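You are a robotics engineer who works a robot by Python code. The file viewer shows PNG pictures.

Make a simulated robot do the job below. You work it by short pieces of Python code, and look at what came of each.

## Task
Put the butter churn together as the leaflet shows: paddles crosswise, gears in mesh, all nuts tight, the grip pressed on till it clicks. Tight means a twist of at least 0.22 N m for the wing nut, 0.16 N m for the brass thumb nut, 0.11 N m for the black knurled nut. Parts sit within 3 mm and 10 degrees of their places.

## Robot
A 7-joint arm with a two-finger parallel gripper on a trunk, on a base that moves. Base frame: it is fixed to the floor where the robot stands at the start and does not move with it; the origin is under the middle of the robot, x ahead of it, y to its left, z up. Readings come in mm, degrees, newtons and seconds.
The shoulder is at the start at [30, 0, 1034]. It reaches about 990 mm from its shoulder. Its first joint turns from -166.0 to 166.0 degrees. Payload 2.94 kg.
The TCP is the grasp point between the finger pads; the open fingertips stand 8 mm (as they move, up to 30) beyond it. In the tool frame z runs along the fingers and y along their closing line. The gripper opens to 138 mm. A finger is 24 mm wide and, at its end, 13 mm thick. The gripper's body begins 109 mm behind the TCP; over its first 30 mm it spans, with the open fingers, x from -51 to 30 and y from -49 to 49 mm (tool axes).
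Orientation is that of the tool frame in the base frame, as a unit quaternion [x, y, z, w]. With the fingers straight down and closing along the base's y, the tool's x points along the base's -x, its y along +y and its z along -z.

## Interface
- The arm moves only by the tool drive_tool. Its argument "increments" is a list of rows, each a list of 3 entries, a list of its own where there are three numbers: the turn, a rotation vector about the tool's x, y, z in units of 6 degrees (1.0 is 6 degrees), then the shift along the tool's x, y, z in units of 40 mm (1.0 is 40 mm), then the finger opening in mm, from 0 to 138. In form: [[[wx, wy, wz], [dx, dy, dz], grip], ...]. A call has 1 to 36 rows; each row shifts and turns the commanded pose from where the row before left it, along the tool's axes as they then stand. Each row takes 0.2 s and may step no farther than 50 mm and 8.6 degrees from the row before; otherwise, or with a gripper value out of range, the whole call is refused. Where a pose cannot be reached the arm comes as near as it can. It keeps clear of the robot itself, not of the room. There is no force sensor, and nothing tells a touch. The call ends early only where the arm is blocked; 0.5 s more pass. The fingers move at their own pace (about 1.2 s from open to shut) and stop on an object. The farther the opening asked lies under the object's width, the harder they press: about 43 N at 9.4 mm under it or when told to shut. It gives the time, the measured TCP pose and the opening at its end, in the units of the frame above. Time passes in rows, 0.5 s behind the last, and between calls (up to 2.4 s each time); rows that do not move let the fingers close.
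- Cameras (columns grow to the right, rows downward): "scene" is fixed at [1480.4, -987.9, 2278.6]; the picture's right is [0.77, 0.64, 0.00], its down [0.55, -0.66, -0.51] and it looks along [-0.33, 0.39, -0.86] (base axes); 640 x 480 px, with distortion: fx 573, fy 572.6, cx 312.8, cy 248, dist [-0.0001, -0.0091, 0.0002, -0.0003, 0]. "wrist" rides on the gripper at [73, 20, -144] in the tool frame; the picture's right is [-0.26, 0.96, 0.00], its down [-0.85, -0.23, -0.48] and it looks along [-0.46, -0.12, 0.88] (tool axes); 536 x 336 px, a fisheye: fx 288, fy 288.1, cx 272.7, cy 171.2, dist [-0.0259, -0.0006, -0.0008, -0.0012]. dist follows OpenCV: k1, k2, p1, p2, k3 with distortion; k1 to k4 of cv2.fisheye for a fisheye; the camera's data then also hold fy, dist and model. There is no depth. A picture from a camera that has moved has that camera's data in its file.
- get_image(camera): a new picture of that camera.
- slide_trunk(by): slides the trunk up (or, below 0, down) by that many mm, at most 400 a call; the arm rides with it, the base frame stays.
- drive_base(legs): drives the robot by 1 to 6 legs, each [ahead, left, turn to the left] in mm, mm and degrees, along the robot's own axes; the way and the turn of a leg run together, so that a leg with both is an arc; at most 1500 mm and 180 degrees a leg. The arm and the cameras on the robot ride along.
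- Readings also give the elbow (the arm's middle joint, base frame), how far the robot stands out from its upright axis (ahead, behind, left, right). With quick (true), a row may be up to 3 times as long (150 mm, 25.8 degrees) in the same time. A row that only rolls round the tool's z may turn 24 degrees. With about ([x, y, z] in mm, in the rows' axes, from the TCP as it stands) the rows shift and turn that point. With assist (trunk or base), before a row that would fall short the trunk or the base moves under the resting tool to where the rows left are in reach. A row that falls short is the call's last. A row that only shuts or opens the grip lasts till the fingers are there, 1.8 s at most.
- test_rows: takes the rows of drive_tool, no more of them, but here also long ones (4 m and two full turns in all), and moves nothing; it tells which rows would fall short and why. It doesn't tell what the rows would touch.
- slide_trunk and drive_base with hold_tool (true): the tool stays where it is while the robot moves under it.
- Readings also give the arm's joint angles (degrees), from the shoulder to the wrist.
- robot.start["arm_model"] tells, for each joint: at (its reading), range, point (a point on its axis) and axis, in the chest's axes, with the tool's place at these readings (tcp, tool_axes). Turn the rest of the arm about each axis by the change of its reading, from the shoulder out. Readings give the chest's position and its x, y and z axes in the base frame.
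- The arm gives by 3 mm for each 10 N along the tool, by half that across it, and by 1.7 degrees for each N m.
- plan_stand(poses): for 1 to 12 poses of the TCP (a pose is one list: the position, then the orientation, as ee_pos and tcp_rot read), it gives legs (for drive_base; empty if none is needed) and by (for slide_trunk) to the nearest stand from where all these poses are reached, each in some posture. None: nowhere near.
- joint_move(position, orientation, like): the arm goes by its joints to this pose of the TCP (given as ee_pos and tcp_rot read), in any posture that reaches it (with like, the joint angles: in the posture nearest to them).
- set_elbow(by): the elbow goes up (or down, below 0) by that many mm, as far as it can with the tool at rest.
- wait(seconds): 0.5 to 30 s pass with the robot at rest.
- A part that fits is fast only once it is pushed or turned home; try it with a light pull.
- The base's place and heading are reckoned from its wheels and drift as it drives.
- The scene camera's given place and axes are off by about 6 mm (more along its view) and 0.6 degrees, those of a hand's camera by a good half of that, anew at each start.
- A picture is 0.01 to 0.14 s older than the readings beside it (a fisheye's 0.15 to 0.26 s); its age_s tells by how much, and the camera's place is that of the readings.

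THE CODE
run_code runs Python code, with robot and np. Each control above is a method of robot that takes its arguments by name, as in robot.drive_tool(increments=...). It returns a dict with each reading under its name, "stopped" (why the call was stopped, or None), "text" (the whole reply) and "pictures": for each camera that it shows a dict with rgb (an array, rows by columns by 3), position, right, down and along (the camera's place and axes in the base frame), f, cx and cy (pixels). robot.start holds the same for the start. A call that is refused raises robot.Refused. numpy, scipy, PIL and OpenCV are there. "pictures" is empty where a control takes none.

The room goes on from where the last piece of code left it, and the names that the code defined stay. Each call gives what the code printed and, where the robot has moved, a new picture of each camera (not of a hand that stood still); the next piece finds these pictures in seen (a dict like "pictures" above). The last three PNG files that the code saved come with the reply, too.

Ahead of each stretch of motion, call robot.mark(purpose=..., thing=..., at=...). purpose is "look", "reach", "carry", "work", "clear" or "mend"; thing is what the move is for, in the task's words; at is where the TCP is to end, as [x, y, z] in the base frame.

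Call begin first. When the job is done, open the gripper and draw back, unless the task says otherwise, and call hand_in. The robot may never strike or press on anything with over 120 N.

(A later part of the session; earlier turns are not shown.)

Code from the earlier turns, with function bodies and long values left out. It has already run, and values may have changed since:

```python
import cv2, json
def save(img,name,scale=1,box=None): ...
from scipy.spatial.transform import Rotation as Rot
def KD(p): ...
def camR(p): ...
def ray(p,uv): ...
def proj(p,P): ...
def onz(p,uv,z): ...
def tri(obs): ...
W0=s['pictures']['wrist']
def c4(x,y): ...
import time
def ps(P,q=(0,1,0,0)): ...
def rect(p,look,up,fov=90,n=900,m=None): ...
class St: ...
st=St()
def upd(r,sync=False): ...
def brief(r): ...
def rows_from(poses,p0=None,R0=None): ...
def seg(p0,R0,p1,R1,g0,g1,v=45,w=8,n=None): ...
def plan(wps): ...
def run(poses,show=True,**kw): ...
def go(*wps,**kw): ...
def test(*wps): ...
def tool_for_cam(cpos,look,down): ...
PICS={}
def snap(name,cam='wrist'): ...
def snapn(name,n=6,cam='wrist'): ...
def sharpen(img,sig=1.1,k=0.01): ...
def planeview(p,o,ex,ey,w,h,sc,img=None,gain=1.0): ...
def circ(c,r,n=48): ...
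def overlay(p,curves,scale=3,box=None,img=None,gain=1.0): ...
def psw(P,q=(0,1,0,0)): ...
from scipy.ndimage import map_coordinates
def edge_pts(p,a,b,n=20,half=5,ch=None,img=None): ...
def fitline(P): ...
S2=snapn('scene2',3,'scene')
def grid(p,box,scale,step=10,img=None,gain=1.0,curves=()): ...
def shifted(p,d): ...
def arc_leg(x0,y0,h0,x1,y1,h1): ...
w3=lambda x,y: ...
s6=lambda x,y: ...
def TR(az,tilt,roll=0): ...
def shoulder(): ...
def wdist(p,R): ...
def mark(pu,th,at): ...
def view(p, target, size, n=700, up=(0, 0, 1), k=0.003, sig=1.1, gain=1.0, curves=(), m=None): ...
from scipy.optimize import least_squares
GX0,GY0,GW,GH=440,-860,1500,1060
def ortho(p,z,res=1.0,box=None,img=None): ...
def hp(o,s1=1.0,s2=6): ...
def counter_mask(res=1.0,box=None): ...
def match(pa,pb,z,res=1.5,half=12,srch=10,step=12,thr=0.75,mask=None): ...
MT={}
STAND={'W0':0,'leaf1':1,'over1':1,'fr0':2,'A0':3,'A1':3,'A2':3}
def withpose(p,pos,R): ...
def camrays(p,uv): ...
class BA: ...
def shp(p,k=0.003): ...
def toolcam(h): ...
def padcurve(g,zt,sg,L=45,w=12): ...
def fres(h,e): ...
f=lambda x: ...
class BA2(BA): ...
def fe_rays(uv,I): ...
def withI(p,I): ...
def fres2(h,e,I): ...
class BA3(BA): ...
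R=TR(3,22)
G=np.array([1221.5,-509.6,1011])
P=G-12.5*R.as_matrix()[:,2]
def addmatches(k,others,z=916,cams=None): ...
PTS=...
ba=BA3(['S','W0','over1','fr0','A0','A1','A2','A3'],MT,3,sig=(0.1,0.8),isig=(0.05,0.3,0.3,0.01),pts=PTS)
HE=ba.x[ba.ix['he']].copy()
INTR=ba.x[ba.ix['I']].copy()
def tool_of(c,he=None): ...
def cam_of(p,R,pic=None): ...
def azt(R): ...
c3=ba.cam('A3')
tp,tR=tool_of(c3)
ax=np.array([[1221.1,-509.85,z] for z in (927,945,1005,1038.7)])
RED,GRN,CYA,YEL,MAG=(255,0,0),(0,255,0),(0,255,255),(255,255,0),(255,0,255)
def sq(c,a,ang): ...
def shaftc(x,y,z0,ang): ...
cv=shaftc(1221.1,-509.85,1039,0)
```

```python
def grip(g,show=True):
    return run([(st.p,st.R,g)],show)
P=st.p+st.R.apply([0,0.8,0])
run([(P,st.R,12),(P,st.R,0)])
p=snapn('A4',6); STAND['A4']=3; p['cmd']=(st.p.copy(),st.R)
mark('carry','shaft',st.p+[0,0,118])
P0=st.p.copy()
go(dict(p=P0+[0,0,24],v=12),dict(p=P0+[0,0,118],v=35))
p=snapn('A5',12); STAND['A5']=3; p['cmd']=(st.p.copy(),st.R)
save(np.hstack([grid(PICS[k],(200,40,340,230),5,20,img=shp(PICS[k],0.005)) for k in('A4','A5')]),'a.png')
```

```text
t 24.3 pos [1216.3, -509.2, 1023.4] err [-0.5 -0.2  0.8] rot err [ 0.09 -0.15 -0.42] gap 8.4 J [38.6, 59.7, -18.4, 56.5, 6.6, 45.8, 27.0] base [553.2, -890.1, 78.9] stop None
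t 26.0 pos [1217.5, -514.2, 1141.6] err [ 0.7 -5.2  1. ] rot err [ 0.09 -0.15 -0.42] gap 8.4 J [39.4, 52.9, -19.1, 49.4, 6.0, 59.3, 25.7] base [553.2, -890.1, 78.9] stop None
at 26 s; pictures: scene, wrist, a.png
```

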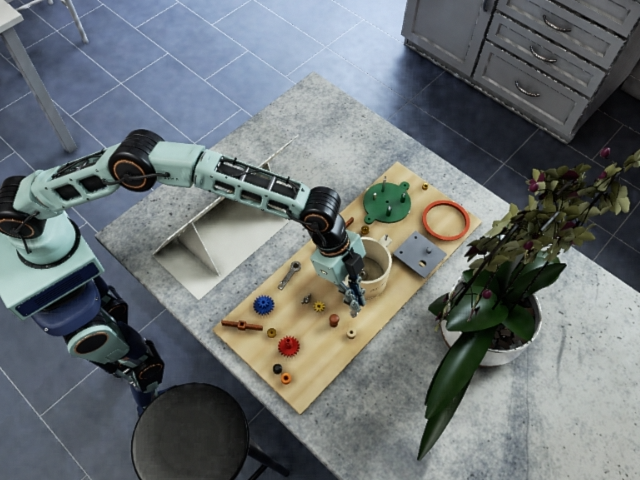

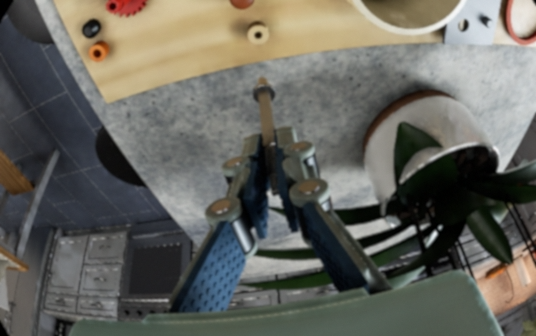

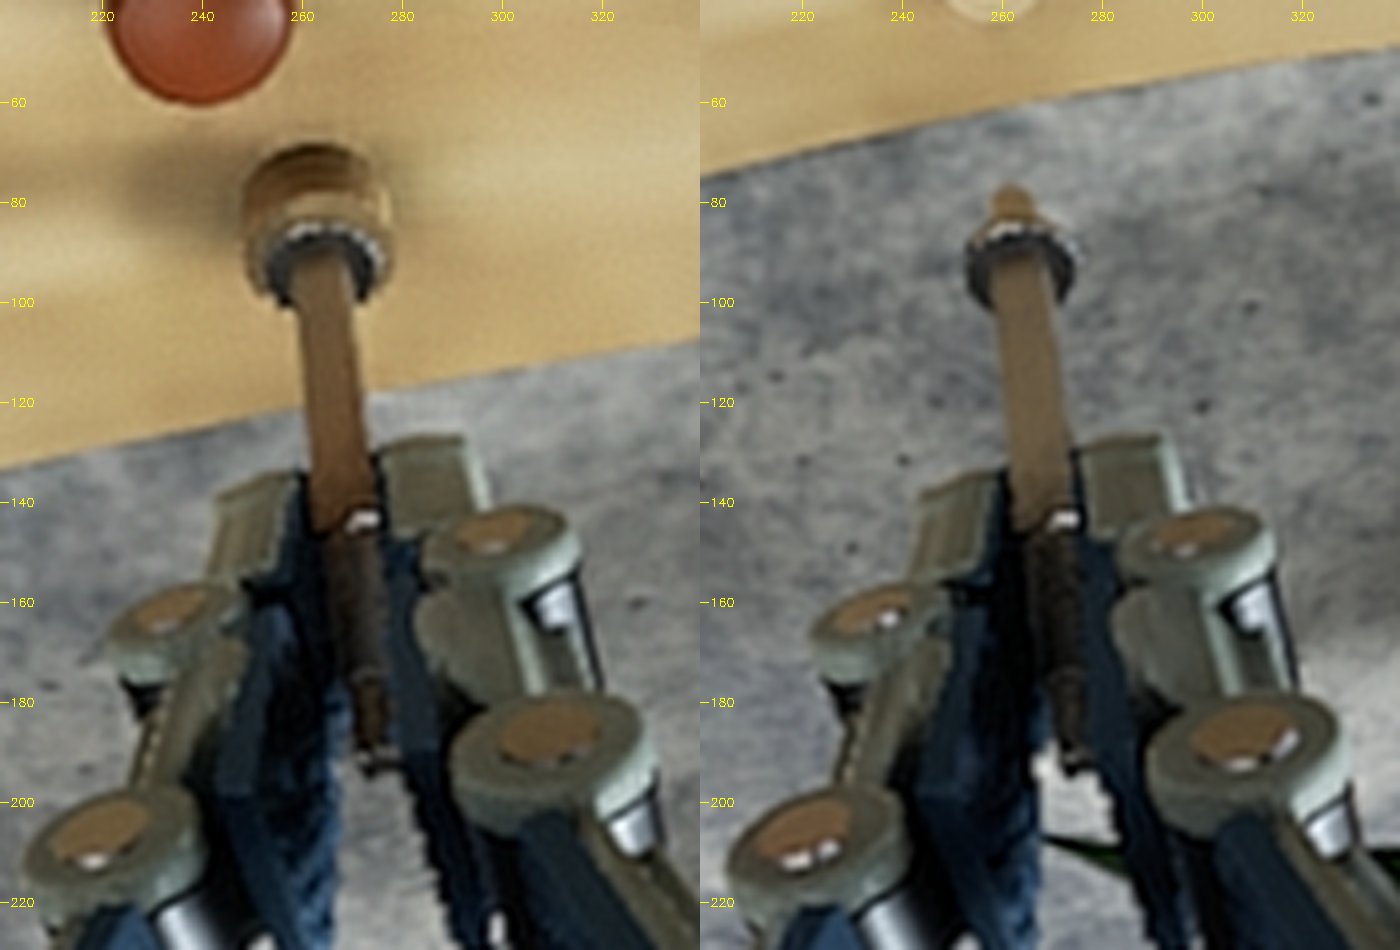

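```python
ZC,ZB=913.6,927.0
CAM={k:ba.cam(k) for k in ba.names}
_oc={}
def ohp(c,res,key=None):
    if key and (key,res) in _oc: return _oc[key,res]
    o,k,_=ortho(c,ZC,res); r=(hp(o),k&(o.max(2)-o.min(2)<0.22*o.max(2)+4)&(o.mean(2)>45))
    if key: _oc[key,res]=r
    return r
def match2(ref,c,res=1.25,half=12,srch=8,step=12,thr=0.75,B=None):
    a,ka=ohp(CAM[ref],res,ref); b,kb=B or ohp(c,res); M=counter_mask(res)
    ok=cv2.blur((ka&kb&M).astype(np.float32),(2*half+1,2*half+1))>0.97; out=[]
    for y in range(half+srch,a.shape[0]-half-srch,step):
        for x in range(half+srch,a.shape[1]-half-srch,step):
            if not ok[y,x]: continue
            t=a[y-half:y+half+1,x-half:x+half+1]
            if t.std()<0.008 or t.std()>0.13: continue
            cc=cv2.matchTemplate(b[y-half-srch:y+half+srch+1,x-half-srch:x+half+srch+1],t,cv2.TM_CCOEFF_NORMED)
            j,i=np.unravel_index(cc.argmax(),cc.shape)
            if cc[j,i]<thr or min(i,j)==0 or max(i,j)==2*srch: continue
            g=np.array([cc[j,i+1]-cc[j,i-1],cc[j+1,i]-cc[j-1,i]])/2; hxy=(cc[j+1,i+1]+cc[j-1,i-1]-cc[j+1,i-1]-cc[j-1,i+1])/4
            Hs=np.array([[cc[j,i+1]+cc[j,i-1]-2*cc[j,i],hxy],[hxy,cc[j+1,i]+cc[j-1,i]-2*cc[j,i]]])
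            if np.linalg.eigvalsh(-Hs)[0]<0.02: continue
            d=np.array([i-srch,j-srch])-np.linalg.solve(Hs,g)
            out.append([GX0+x*res,GY0+y*res,d[0]*res,d[1]*res])
    return np.array(out).reshape(-1,4)
def perturb(c,d,ctr):
    Q=Rot.from_rotvec(np.radians(d[:3])).as_matrix()
    return withpose(c,ctr+Q@(c['position']-ctr)+d[3:],Q@camR(c))
OFF=[np.zeros(3),0.0]   # world = rot(OFF[1]) about PIV, + OFF[0], of the wheel frame
PIV=np.array([1140,-370,0.])
def w_of(p,R=None):
    Z=Rot.from_euler('z',OFF[1],degrees=True); q=PIV+Z.apply(np.array(p,float)-PIV)+OFF[0]
    return q if R is None else (q,Z*R)
def readcam(p):
    t,R=w_of(p['position'],Rot.from_matrix(camR(p))); R=R.as_matrix()
    return withI(withpose(p,t+R@HE[3:],R@Rot.from_rotvec(np.radians(HE[:3])).as_matrix()),INTR)
def register(k,refs=('A1','A2','A3','S'),sig=(0.5,3),srch=8,extra=None,verbose=True,c0=None):
    c0=c0 or readcam(PICS[k]); ctr=tool_of(c0)[0]; d=np.zeros(6); c=c0
    for it in range(2):
        B=ohp(c,1.25); Ps=[];UV=[];Ws=[]
        for r in refs:
            m=match2(r,c,srch=srch if it==0 else 3,B=B)
            if not len(m): continue
            P=np.c_[m[:,:2],np.full(len(m),ZC)]; uv=proj(c,P+np.c_[m[:,2:],0*m[:,0]])
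            Jr=np.stack([(proj(CAM[r],P+e)-proj(CAM[r],P)) for e in ([1,0,0],[0,1,0])],2); Jc=np.stack([(proj(c,P+e)-proj(c,P)) for e in ([1,0,0],[0,1,0])],2)
            Q=Jc@np.linalg.inv(Jr); C=(np.eye(2)+Q@Q.transpose(0,2,1))*0.15**2
            Ps.append(P);UV.append(uv);Ws.append(np.linalg.cholesky(np.linalg.inv(C)).transpose(0,2,1))
        if Ps: P=np.vstack(Ps);UV=np.vstack(UV);W=np.vstack(Ws)
        else: P=np.zeros((0,3));UV=np.zeros((0,2));W=np.zeros((0,2,2))
        def f(d,sc):
            cc=perturb(c0,d,ctr); e=np.einsum('nij,nj->ni',W,proj(cc,P)-UV); q=(e**2).sum(1)+1e-12
            o=[(e*np.sqrt(np.log1p(q/sc)*sc/q)[:,None]).ravel()*0.4,d/np.r_[[sig[0]]*3,[sig[1]]*3]]
            if extra: o.append(extra(cc))
            return np.concatenate(o)
        for sc in ((400,30,3) if it==0 else (3,)): r_=least_squares(f,d,args=(sc,)); d=r_.x
        c=perturb(c0,d,ctr)
    sd=np.sqrt(np.diag(np.linalg.inv(r_.jac.T@r_.jac))); CAM[k]=c
    for key in [q for q in _oc if q[0]==k]: del _oc[key]
    tp,tR=tool_of(c); c['tp'],c['tRw']=tp,tR
    med=np.median(np.linalg.norm(proj(c,P)-UV,axis=1)) if len(P) else -1
    if verbose: print(k,'n',len(P),'med px %.2f'%med,'tool',tp,azt(tR),'d',d,'sd',sd, 'vs cmd',(tp-w_of(PICS[k]['cmd'][0])) if 'cmd' in PICS[k] else '')
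    return c
t=time.time()
register('A4'); register('A5'); print(time.time()-t)
```

```text
A4 n 725 med px 0.15 tool [1218.2  -510.79 1022.8 ] [ 2.38 22.33  0.1 ] d [ 0.13 -0.29 -0.24 -0.03 -0.09 -0.89] sd [0.02 0.03 0.02 0.08 0.12 0.1 ] vs cmd [ 1.42 -1.75  0.21]
A5 n 1042 med px 0.13 tool [1217.1  -512.76 1139.03] [ 2.4  22.46  0.2 ] d [ 0.22 -0.39 -0.21 -1.38 -0.15 -0.93] sd [0.02 0.03 0.01 0.14 0.14 0.13] vs cmd [ 0.32 -3.71 -1.56]
30.65470290184021
at 26 s; pictures: none, as the robot has not moved
```

```python
def gimg(c,ch=None,k=0.01):
    key=('g',None if ch is None else tuple(ch),k)
    if key not in c:
        im=c['f32'] if (c['model']!='fisheye' or not k) else sharpen(c['f32'],1.1,k)
        im=im.astype(np.float32)
        if ch is None: g=im.mean(2)
        elif len(ch)==4: g=(im@np.array(ch[:3],np.float32))/(im.sum(2)+ch[3])*255
        else: g=im@np.array(ch,np.float32)
        from scipy.ndimage import spline_filter
        c[key]=spline_filter(g,3)
    return c[key]
def find_edges(c,P,N,half=3,pol=0,ch=None,mind=3):
    uv=proj(c,P); T=np.cross(N,[0,0,1.]); T=np.where(np.linalg.norm(T,axis=1,keepdims=True)>1e-6,T,np.array([1.,0,0]))
    return _edges(c,uv,proj(c,P+T*0.1)-uv,proj(c,P+N*0.1)-uv,half,pol,ch,mind)
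def _edges(c,uv,t,n0,half,pol,ch,mind):
    t=t/np.linalg.norm(t,axis=1)[:,None]; n=np.c_[-t[:,1],t[:,0]]; n*=np.sign((n*n0).sum(1))[:,None]
    g=gimg(c,ch); ts=np.arange(-half,half+.01,0.1)
    pr=np.mean([map_coordinates(g,[(uv[:,1,None]+o*t[:,1,None]+ts*n[:,1,None]),(uv[:,0,None]+o*t[:,0,None]+ts*n[:,0,None])],order=3,prefilter=False,mode='nearest') for o in (-0.6,0,0.6)],0)
    gr=np.gradient(pr,axis=1)*10; gr=np.abs(gr) if pol==0 else gr*pol
    i=gr.argmax(1); H,W=g.shape
    ok=(i>0)&(i<len(ts)-1)&(gr.max(1)>mind)&(uv[:,0]>3)&(uv[:,0]<W-4)&(uv[:,1]>3)&(uv[:,1]<H-4)
    return uv+ts[i][:,None]*n,n,ok
def fit_circles(specs,x0,model,half=(3,2,1.5),prior=None,verbose=True,sc=0.3):
    # specs: (cam, circle index, angle range or None, polarity outward, channel); model(x)-> list of (center, r)
    x=np.array(x0,float)
    for hf in half:
        obs=[]; cs=model(x)
        for c,i,ar,pol,ch in specs:
            ctr,rr=cs[i]; ctr=np.array(ctr,float); a0=np.degrees(np.arctan2(*(c['position']-ctr)[[1,0]]))
            a=np.radians(a0+(np.linspace(-180,180,72,endpoint=False) if ar is None else np.concatenate([np.arange(l,h+.1,5) for l,h in ar])))
            N=np.c_[np.cos(a),np.sin(a),0*a]; e,n,ok=find_edges(c,ctr+rr*N,N,hf,pol,ch); obs.append((c,i,N[ok],e[ok],n[ok]))
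        def f(x):
            cs=model(x); o=[((proj(c,np.array(cs[i][0])+cs[i][1]*N)-e)*n).sum(1) for c,i,N,e,n in obs]
            return np.concatenate(o+([prior(x)] if prior else []))
        r=least_squares(f,x,loss='cauchy',f_scale=sc); x=r.x
    if verbose: print('fit',x,'n',len(r.fun),'med res %.2f'%np.median(np.abs(r.fun)))
    return x
mod=lambda x:[((x[0],x[1],x[2]),x[3]),((x[0],x[1],x[2]),x[4])]
print(onz(CAM['A1'],w3(848,434),1022),onz(CAM['S'],s6(932,600),1022))
sp=[(CAM[k],0,None,-1,None) for k in('A1','A2','A3','S','A0')]+[(CAM[k],1,None,-1,None) for k in('A1','A2','A3','S','A0')]
sp=[(c,i,a,1 if i==0 else -1,ch) for c,i,a,p_,ch in sp]
POT=fit_circles(sp,[1141.5,-368.5,1022,55,61],mod,half=(5,3,2,1.5))
cv=[(circ(POT[:3],POT[3]),RED),(circ(POT[:3],POT[4]),RED),(circ([POT[0],POT[1],927],POT[4]),GRN),(circ([POT[0],POT[1],950],7),CYA),(circ([POT[0],POT[1],950],11),CYA)]
save(np.hstack([view(CAM[k],[POT[0],POT[1],990],200,540,curves=cv) for k in ('A1','A2','S')]),'a.png')
save(np.hstack([view(CAM[k],[POT[0],POT[1],950],50,540,curves=cv,gain=1.4) for k in ('A1','S')]),'b.png')
```

```text
[1138.51 -370.67 1022.  ] [1142.75 -365.88 1022.  ]
fit [1142.45 -366.72 1025.38   59.3    66.07] n 598 med res 0.18
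at 26 s; pictures: a.png, b.png
```

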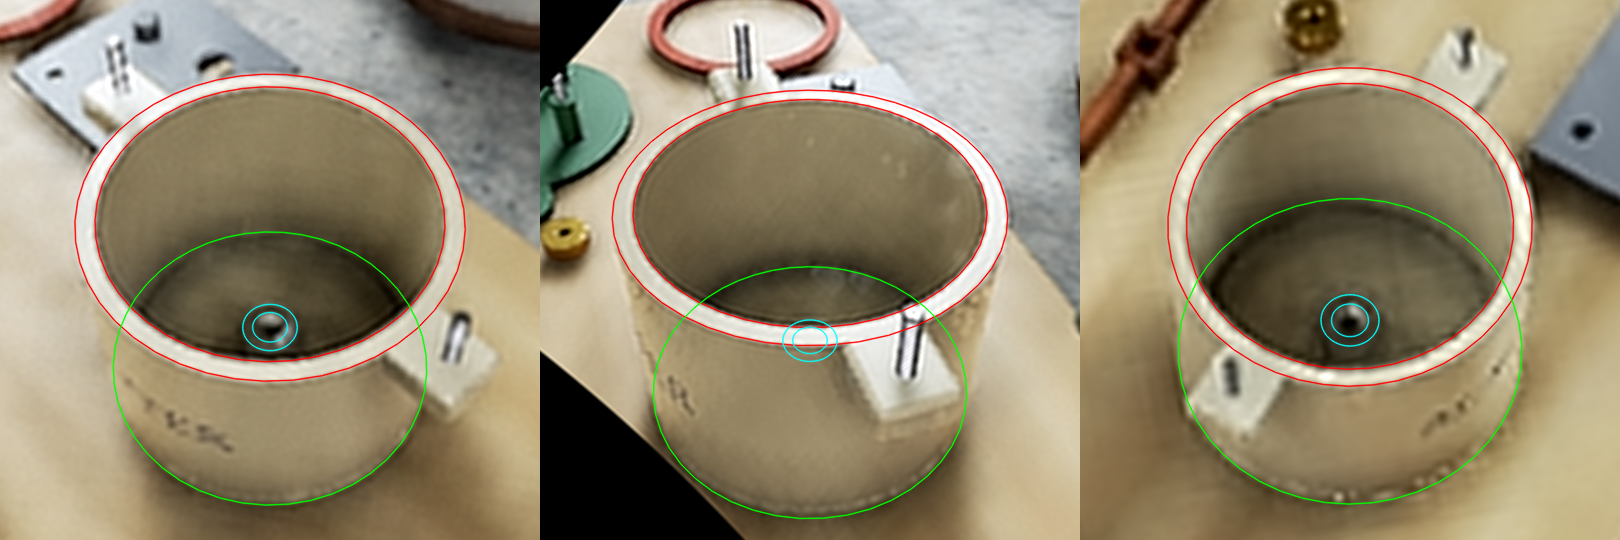

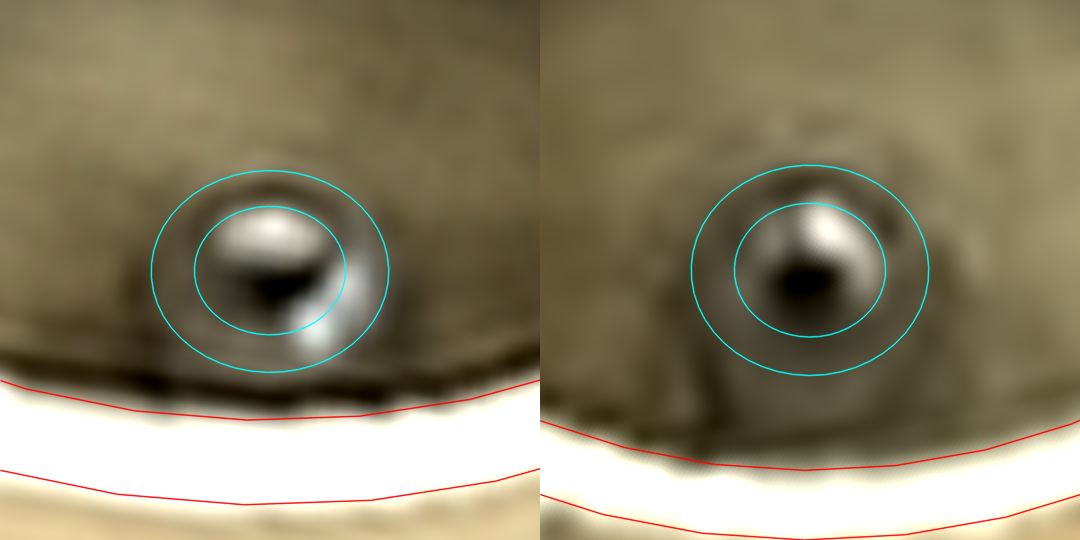

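```python
def snapS(name,n=4):
    p=snapn(name,n,'scene'); c=withpose(p,CAM['S']['position'],camR(CAM['S'])); CAM[name]=c; return c
S5=snapS('S5')
def axis_pt(c,uv,xy):
    d=ray(c,uv)[0]; o=c['position']; t=((np.array(xy)-o[:2])@d[:2])/(d[:2]@d[:2]); X=o+t*d
    return X
def hold(cnew,cold,X):
    # a point fixed in the hand, seen in cold, moved to cnew
    return cnew['position']+(np.array(X,float)-cold['position'])@camR(cold)@camR(cnew).T
hx=[1221.1,-509.85]
print('collar',axis_pt(CAM['A4'],(263.6,93.3),hx),'tip',axis_pt(CAM['A4'],(261.9,79),hx),'top',axis_pt(CAM['A4'],(274.5,191.5),hx))
cv=[(circ(hx+[927],11.5),GRN),(circ(hx+[945],11.5),GRN),(circ(hx+[945],3.3),GRN)]
cv2_=[(hold(CAM['A5'],CAM['A4'],c_),RED) for c_ in (circ(hx+[949],8),circ(hx+[931],3),circ(hx+[1039],2.5))]
save(np.hstack([view(CAM['A5'],hx+[940],40,530,curves=cv),view(S5,hx+[940],40,530,curves=cv),view(CAM['A4'],hx+[940],40,530,curves=cv+[(circ(hx+[949],8),RED)])]),'a.png')
T=hold(CAM['A5'],CAM['A4'],hx+[960])
save(np.hstack([view(CAM['A5'],T,70,700,curves=cv2_),view(S5,T,70,700,curves=cv2_)]),'b.png')
```

```text
collar [1221.03 -510.44  945.67] tip [1221.05 -510.29  924.41] top [1220.9  -511.49 1038.01]
at 26 s; pictures: a.png, b.png
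```

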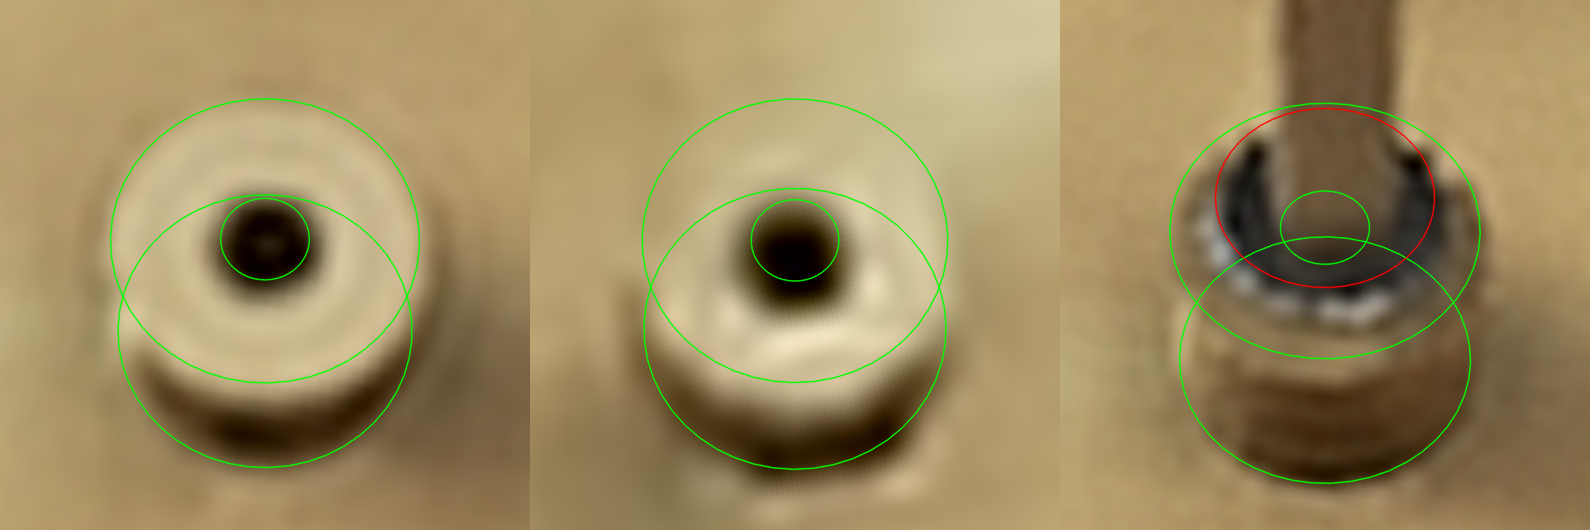

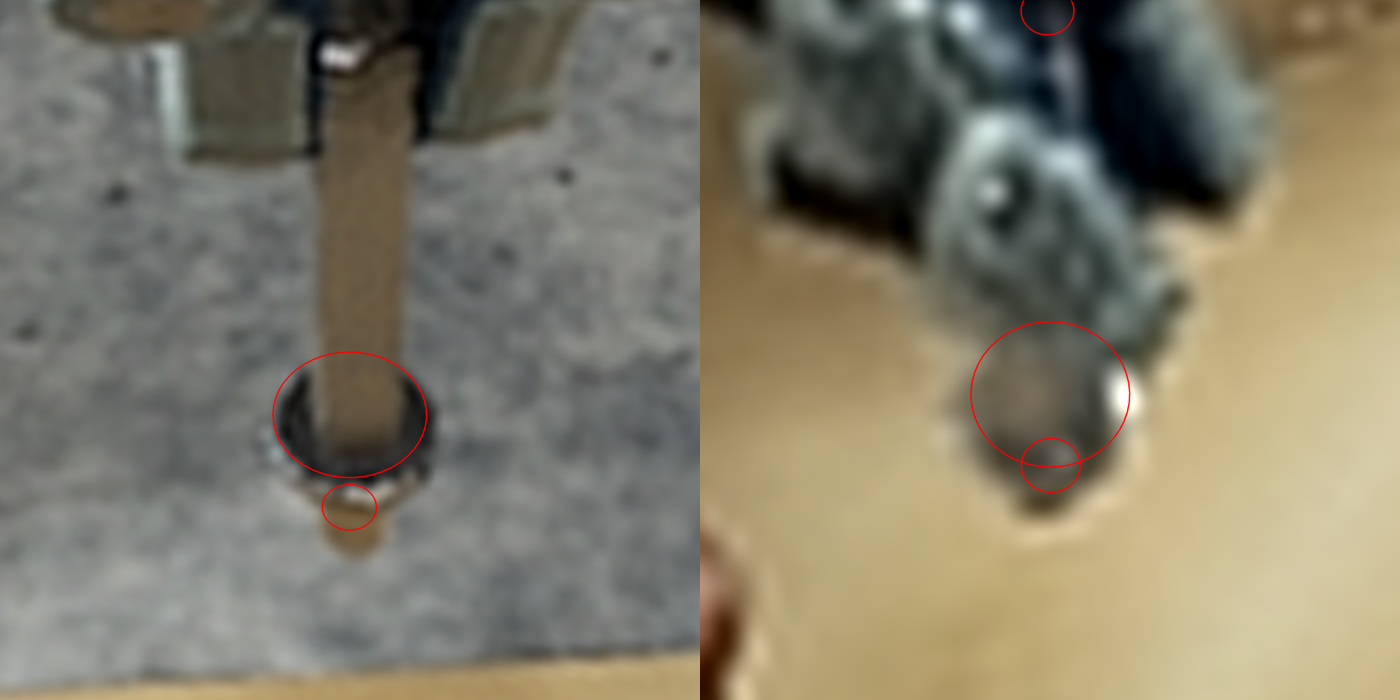

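```python
def adopt(k):
    c=CAM[k]; st.p,st.R=tool_of(c)
def intool(c,X):
    tp,tR=tool_of(c); return tR.inv().apply(np.array(X,float)-tp)
def level(R,a_tool):
    a=R.apply(a_tool); a/=np.linalg.norm(a); v=np.cross(a,[0,0,1.]); n=np.linalg.norm(v)
    return Rot.from_rotvec(v/n*np.arcsin(n))*R if n>1e-9 else R
def look(name,n=10,reg=True,**kw):
    p=snapn(name,n); p['cmd']=(st.p.copy(),st.R); p['gap']=st.gap
    if reg: return register(name,**kw)
tip_t=intool(CAM['A4'],[1221.0,-510.2,926.5]); top_t=intool(CAM['A4'],[1221.0,-511.3,1038]); ax_t=(top_t-tip_t)/np.linalg.norm(top_t-tip_t)
print(tip_t,top_t)
adopt('A5')
R=level(TR(4,22.3),ax_t); print(azt(R))
PC=POT[:2].copy()
at=lambda X,R,xt: np.array(X,float)-R.apply(xt)
w=[dict(p=at([1172,-418,1040],R,tip_t),R=R,v=35),dict(p=at([1152,-384,1030],R,tip_t),v=25),dict(p=at([*PC,995],R,tip_t),v=25),dict(p=at([*PC,960],R,tip_t),v=18)]
print([round(wdist(k['p'],R)) for k in w])
mark('carry','shaft',at([*PC,935],R,tip_t))
if test(*w):
    go(*w); c=look('A6')
    tp,tR=tool_of(c); T=tp+tR.apply(tip_t); print('tip',T,'axis',tR.apply(ax_t))
    cv=[(circ(POT[:3],POT[3]),RED),(circ(POT[:3],POT[4]),RED),(circ([*PC,952],6),CYA),(circ([*PC,952],11),CYA),(circ(T,3.3),GRN)]
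    save(np.hstack([view(c,[*PC,955],50,700,curves=cv,gain=1.5),view(c,[*PC,1000],190,700,curves=cv)]),'a.png')
```

```text
[33.97  0.31 90.16] [ -8.34  -0.6  -13.  ]
[ 4.   22.3  -0.47]
[688, 694, 693, 688]
every row is in reach
t 28.4 pos [1137.4, -366.6, 1057.3] err [-2.2 -0.2  1. ] rot err [-0.09  0.17  0.56] gap 8.4 J [26.1, 64.2, -20.2, 41.6, 3.8, 59.0, 40.2] base [553.2, -890.1, 78.9] stop None
A6 n 906 med px 0.15 tool [1137.68 -365.45 1059.19] [ 4.3  22.2  -0.59] d [-0.05 -0.19 -0.36 -0.53 -0.5   0.65] sd [0.02 0.03 0.02 0.11 0.24 0.15] vs cmd [-1.96  0.99  2.89]
tip [1140.34 -365.93  962.88] axis [0. 0. 1.]
at 28 s; pictures: scene, wrist, a.png
```

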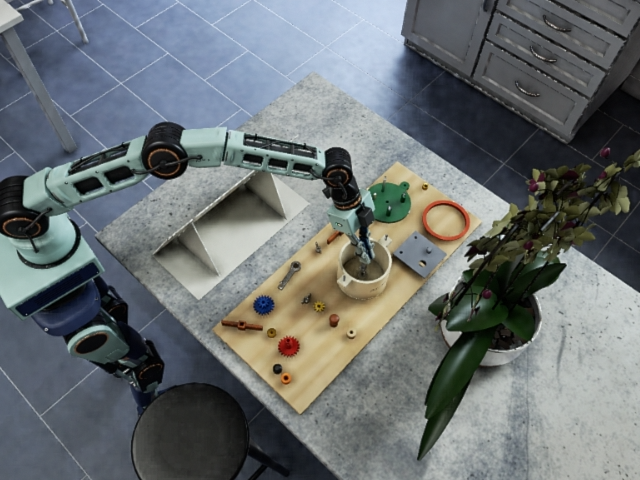

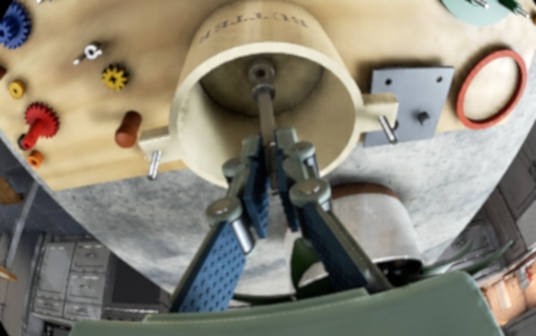

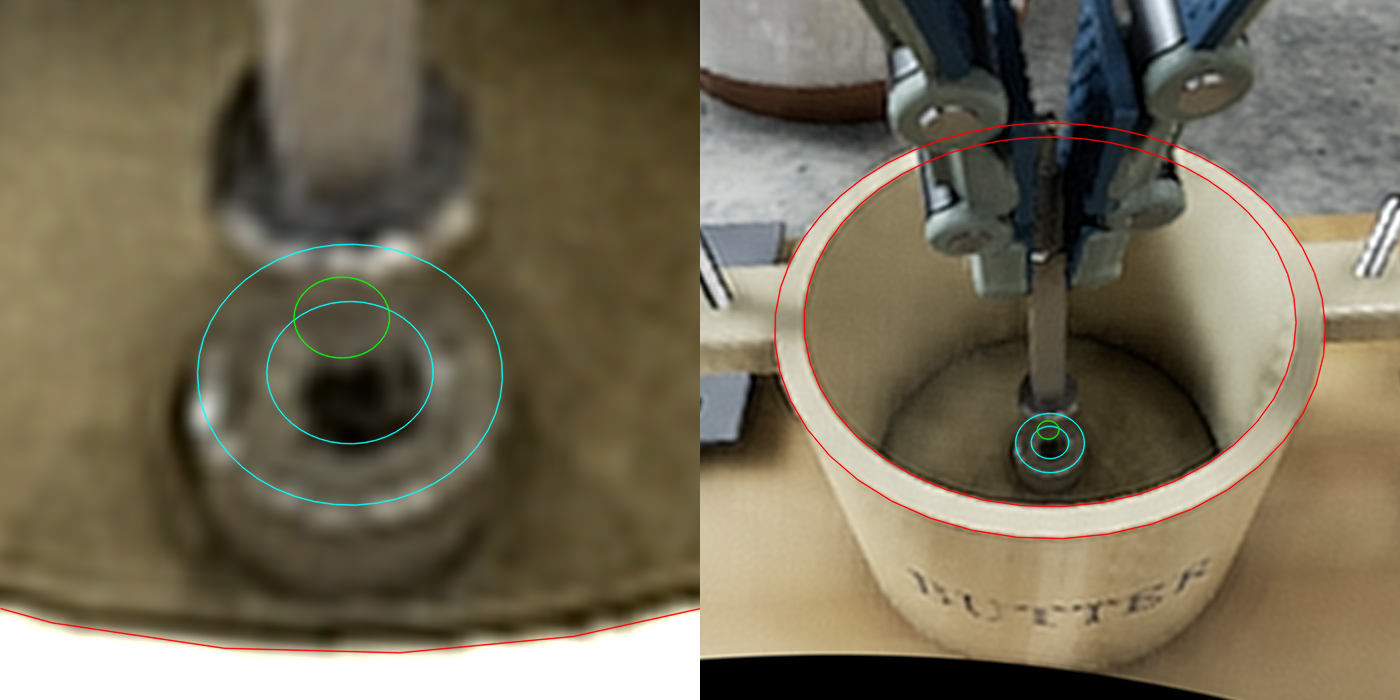

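```python
sp2=sp+[(CAM['A6'],0,[(-110,110)],1,None),(CAM['A6'],1,[(-50,50)],-1,None)]
POT=fit_circles(sp2,POT,mod,half=(2,1.5))
def rimextra(c0,ar=[(-120,120)]):
    obs=[]
    for rr,pol in ((POT[3],1),(POT[4],-1)):
        a0=np.degrees(np.arctan2(*(c0['position']-POT[:3])[[1,0]])); a=np.radians(a0+np.concatenate([np.arange(l,h+.1,5) for l,h in ar])); N=np.c_[np.cos(a),np.sin(a),0*a]
        P=POT[:3]+rr*N; e,n,ok=find_edges(c0,P,N,2,pol); obs.append((P[ok],e[ok],n[ok]))
    return obs
print(fit_circles([(CAM['A6'],0,[(-110,110)],1,None),(CAM['A6'],1,[(-60,60)],-1,None)],POT[:2],lambda x:mod([x[0],x[1],*POT[2:]]),half=(2,1.5)))
PC=POT[:2].copy()
adopt('A6'); R=st.R
go(dict(p=at([*PC,956],R,tip_t),v=8),dict(p=at([*PC,935],R,tip_t),v=7))
c=look('A7')
tp,tR=tool_of(c); T=tp+tR.apply(tip_t); print('tip',T,'axis',tR.apply(ax_t))
cv=[(circ([*PC,950],11),CYA),(circ(T+[0,0,19],8.5),GRN)]
save(np.hstack([view(c,[*PC,950],50,700,curves=cv,gain=1.5),view(c,[*PC,1000],120,700,curves=cv)]),'a.png')
```

```text
fit [1142.57 -366.63 1025.31   59.35   66.02] n 651 med res 0.19
fit [1142.71 -366.5 ] n 59 med res 0.22
[1142.71 -366.5 ]
t 29.5 pos [1138.9, -364.6, 1030.9] err [-1.   1.5 -0.4] rot err [0.04 0.08 0.26] gap 8.4 J [26.2, 66.1, -20.1, 42.4, 3.9, 56.5, 40.5] base [553.2, -890.1, 78.9] stop None
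A7 n 773 med px 0.17 tool [1140.22 -366.19 1031.12] [ 4.33 22.18 -0.62] d [-0.   -0.24 -0.31  0.45 -0.46  0.52] sd [0.02 0.03 0.03 0.11 0.28 0.16] vs cmd [ 0.31 -0.04 -0.19]
tip [1142.84 -366.72  934.81] axis [0. 0. 1.]
at 30 s; pictures: scene, wrist, a.png
```

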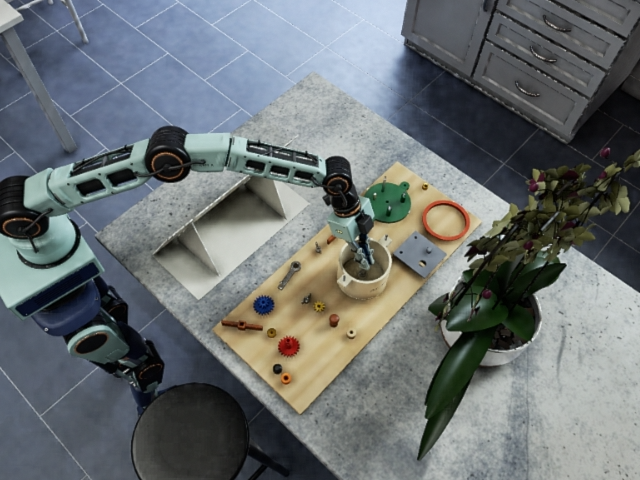

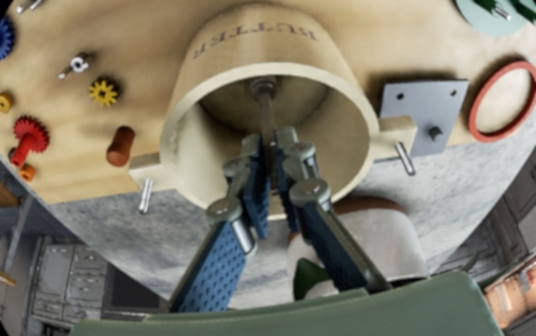

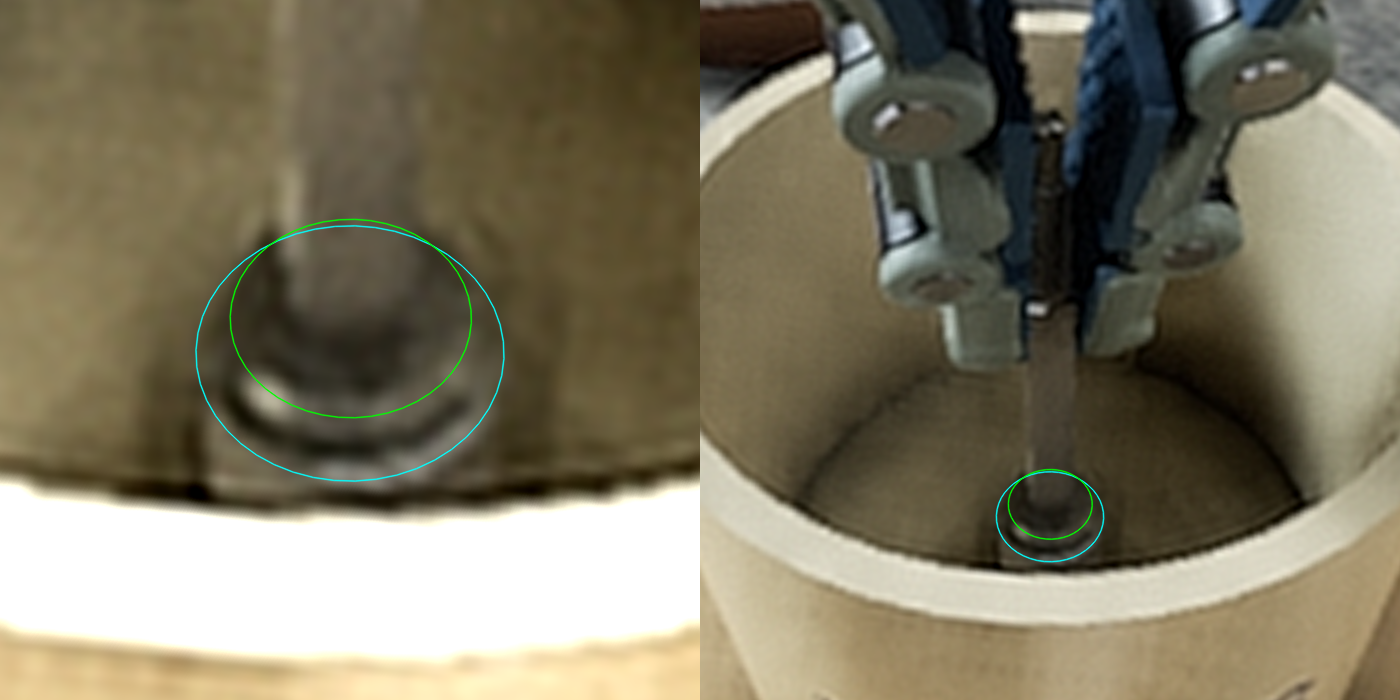

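```python
mark('work','shaft',st.p-[0,0,5])
go(dict(p=st.p-[0,0,5],v=3))
c=look('A8',6)
tp,tR=tool_of(c); T=tp+tR.apply(tip_t); print('tip',T,'axis',tR.apply(ax_t))
save(np.hstack([grid(PICS[k],(230,60,310,200),7,20,img=shp(PICS[k],0.005),gain=1.5) for k in('A7','A8')]),'a.png')
```

```text
t 30.2 pos [1139.3, -364.8, 1030.8] err [-0.6  1.3  4.5] rot err [ 0.27 -0.05  0.31] gap 8.4 J [26.3, 66.2, -20.0, 42.5, 4.0, 56.0, 40.4] base [553.2, -890.1, 78.9] stop None
A8 n 779 med px 0.16 tool [1140.56 -366.31 1030.36] [ 4.38 22.18 -0.47] d [-0.12 -0.19 -0.38  1.69  0.18 -0.39] sd [0.02 0.03 0.03 0.11 0.28 0.16] vs cmd [ 0.65 -0.16  4.05]
tip [1143.17 -366.59  934.05] axis [0. 0. 1.]
at 30 s; pictures: scene, wrist, a.png
```

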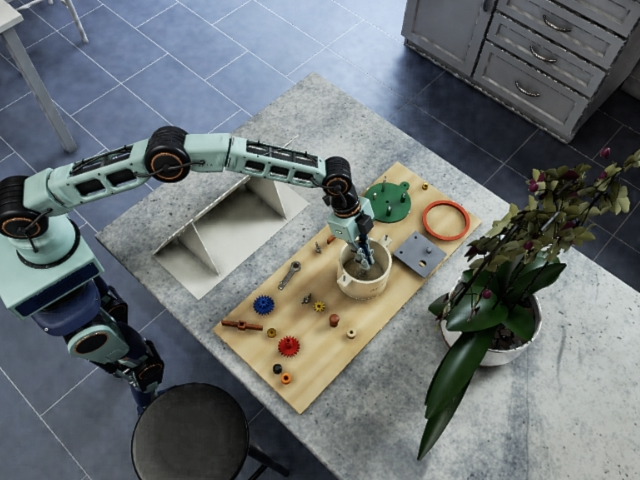

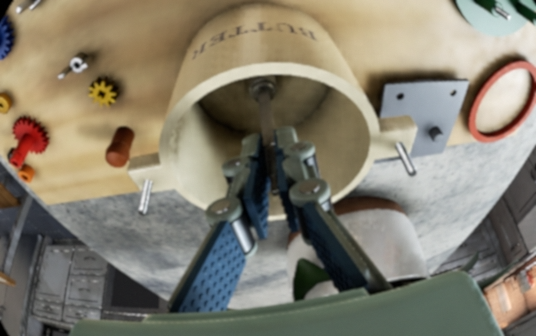

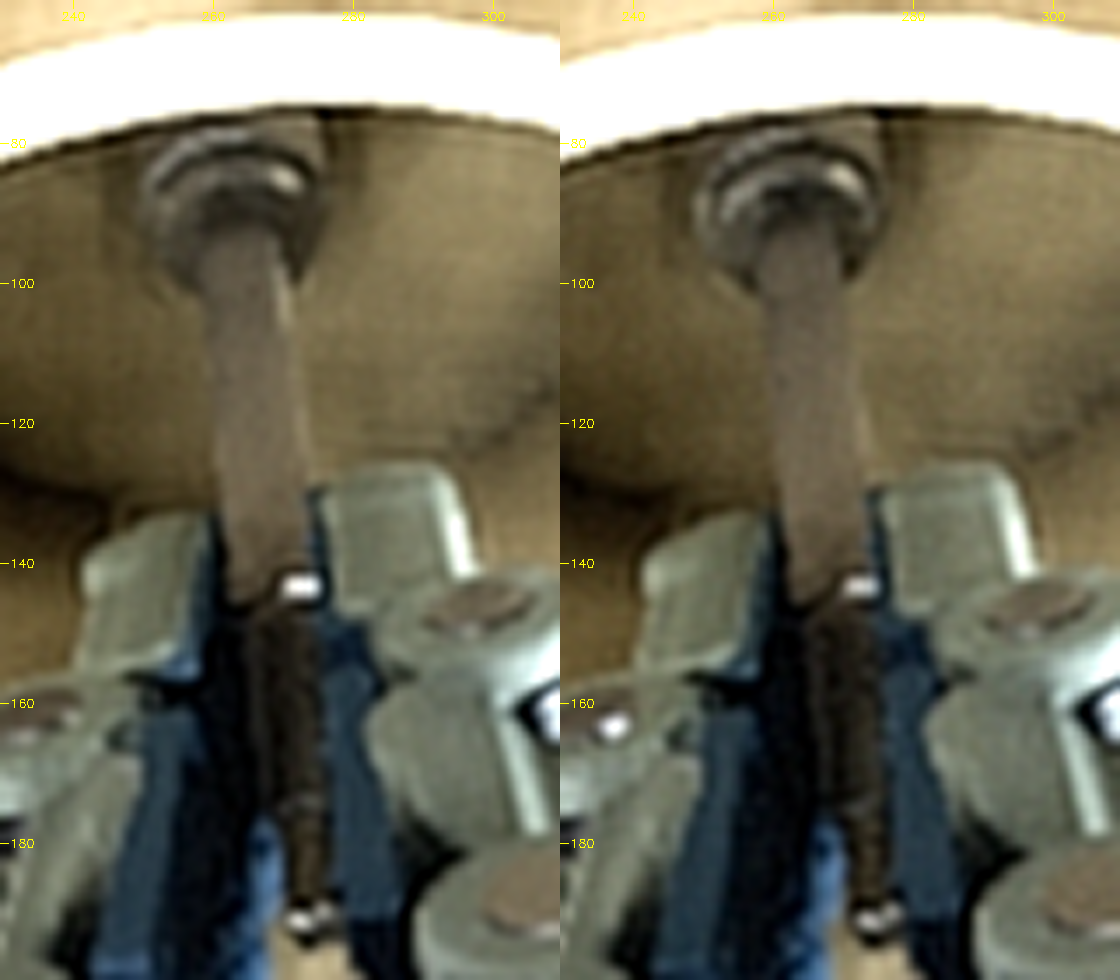

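```python
OFF[0]=np.array([-6.5,4.1,0]); OFF[1]=0.62
register('leaf1',refs=('S','over1','W0'))
OFF[0]=np.zeros(3); OFF[1]=0.0
print(tri([(CAM['over1'],(127,120.5)),(CAM['leaf1'],(88.5,249)),(CAM['S'],(153.3,255.5))]))
print(tri([(CAM['over1'],(423.5,118)),(CAM['S'],(299,134.5)),(CAM['fr0'],w3(776,493))]))
print(onz(CAM['S'],[(198,299.3),(309.3,204),(218.8,275),(285.5,219)],ZC+2), onz(CAM['W0'],[(177,249),(357,224)],ZC+2))
S8=snapS('S8',2)
tp,tR=tool_of(CAM['A8']); wr=tp-272*tR.as_matrix()[:,2]
def tcirc(z,r,tp=tp,tR=tR): return tp+tR.apply(circ([0,0,z],r))
cv=[([wr],RED),([tp],RED),(tcirc(-272,50),GRN),(tcirc(-200,45),GRN),([CAM['A8']['position']],CYA)]
save(np.hstack([view(S8,tp+[-50,0,150],450,750,curves=cv),view(S2,[600,-480,1450],450,750)]),'a.png')
for k,v in dict(pad2=[(72,972),(316,1012),(192,985)],pad1=[(708,493),(858,349),(786,415)]).items():
    P=onz(CAM['S'],[s6(*a) for a in v],943); d=P[1]-P[0]; print(k,P[2],np.degrees(np.arctan2(d[1],d[0])),np.linalg.norm(d))
```

```text
leaf1 n 277 med px 0.22 tool [ 692.61 -476.67 1141.17] [ 9.21 30.07 -7.8 ] d [ 0.07  0.75 -0.01 -3.55 -2.51 -1.2 ] sd [0.09 0.11 0.05 0.57 0.71 0.67] vs cmd 
(array([ 833.94, -719.47, 1163.27]), [array([-8.2, -1.4]), array([-4.8, -0.2]), array([ 9.3, -1. ])])
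(array([ 839.96, -271.13, 1178.29]), [array([ 1.2, -1.1]), array([-0.6, -0.1]), array([-1.8,  0.3])])
[[ 859.05 -691.79  915.6 ]
 [ 881.46 -276.04  915.6 ]
 [ 849.16 -606.46  915.6 ]
 [ 864.29 -358.63  915.6 ]] [[ 670.68 -682.35  915.6 ]
 [ 695.68 -265.73  915.6 ]]
pad2 [1002.01 -672.7   943.  ] 31.085595112943288 103.64594032697318
pad1 [1011.57 -295.54  943.  ] 88.54334565870788 104.52343042136927
at 30 s; pictures: a.png
```

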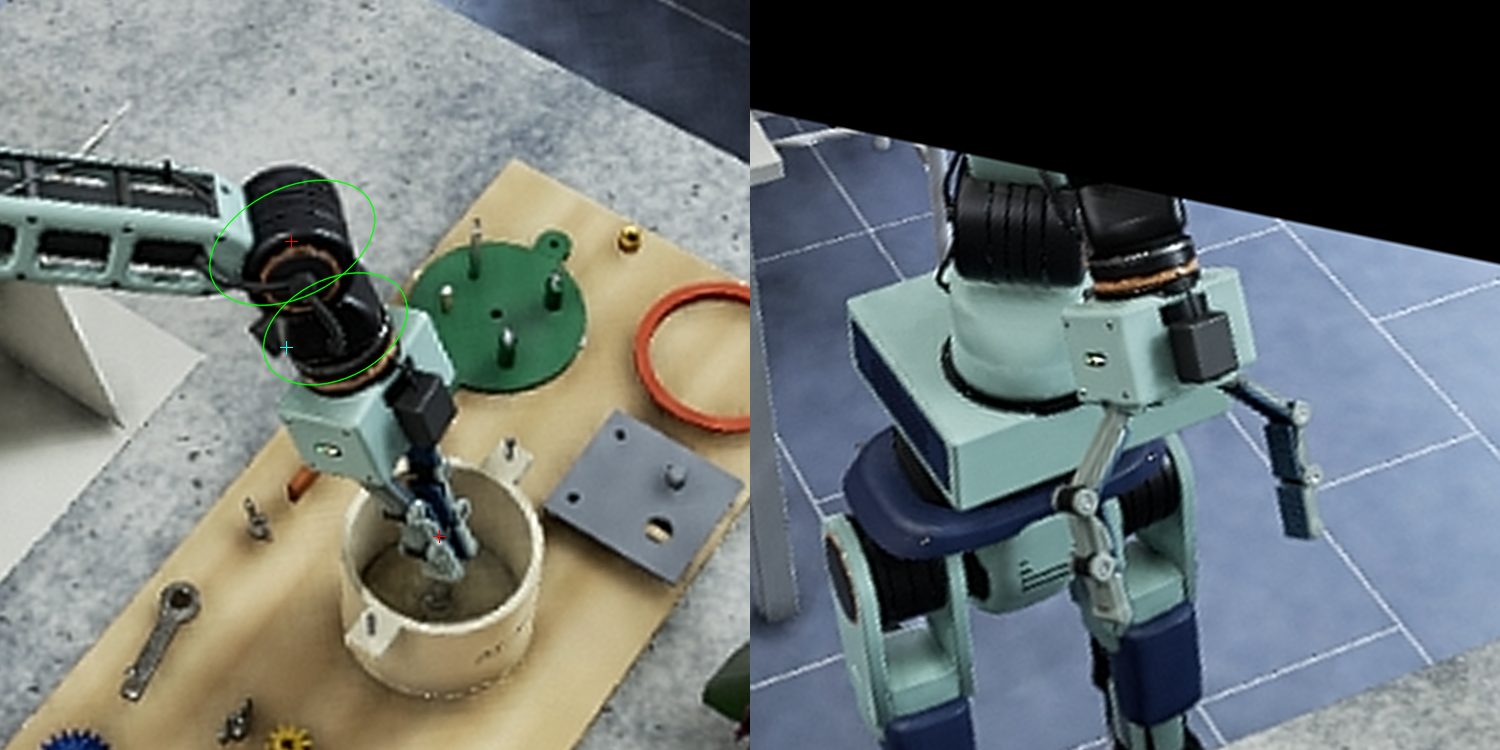

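```python
adopt('A8'); st.p=st.p-[0.3,0,4.2]
mark('clear','shaft',st.p+[0,0,75])
P0=st.p.copy()
run([(P0+[0,0,4.2],st.R,0),(P0+[0,0,4.2],st.R,26)],False)
go(dict(p=P0+[-8,0,75],g=30,v=25),show=False)
c=look('A9',6)
R=TR(31,20); P=np.array([994,-677.5,1015])
mark('reach','paddle',P-[0,0,54])
w=[dict(p=[1050,-560,1095],R=TR(20,21),g=44),dict(p=[1000,-665,1060],R=R),dict(p=P,v=25)]
adopt('A9')
if test(*w):
    go(*w); print(st.last['elbow'])
    c=look('B1',12)
    save(np.hstack([view(c,[1002,-672.7,937],130,800),view(CAM['A9'],[*PC,1000],130,800)]),'a.png')
```

```text
A9 n 1003 med px 0.15 tool [1132.05 -366.3  1102.18] [ 4.45 22.   -0.64] d [ 0.05 -0.27 -0.28  1.35  0.   -0.7 ] sd [0.02 0.03 0.02 0.12 0.22 0.14] vs cmd [-0.21  0.    1.02]
every row is in reach
t 35.1 pos [993.2, -677.4, 1013.3] err [-0.8  0.1 -1.7] rot err [-0.12 -0.23  0.05] gap 43.5 J [59.2, 23.0, 1.4, 126.2, 14.3, 11.3, -23.7] base [553.2, -890.1, 78.9] stop None
[718.7, -800.2, 1550.9]
B1 n 289 med px 0.16 tool [ 992.47 -675.5  1013.08] [30.88 20.22 -0.11] d [ 0.06 -0.11 -0.26 -0.77  1.45  0.74] sd [0.06 0.04 0.05 0.31 0.39 0.3 ] vs cmd [-1.53  2.   -1.92]
at 35 s; pictures: scene, wrist, a.png
```

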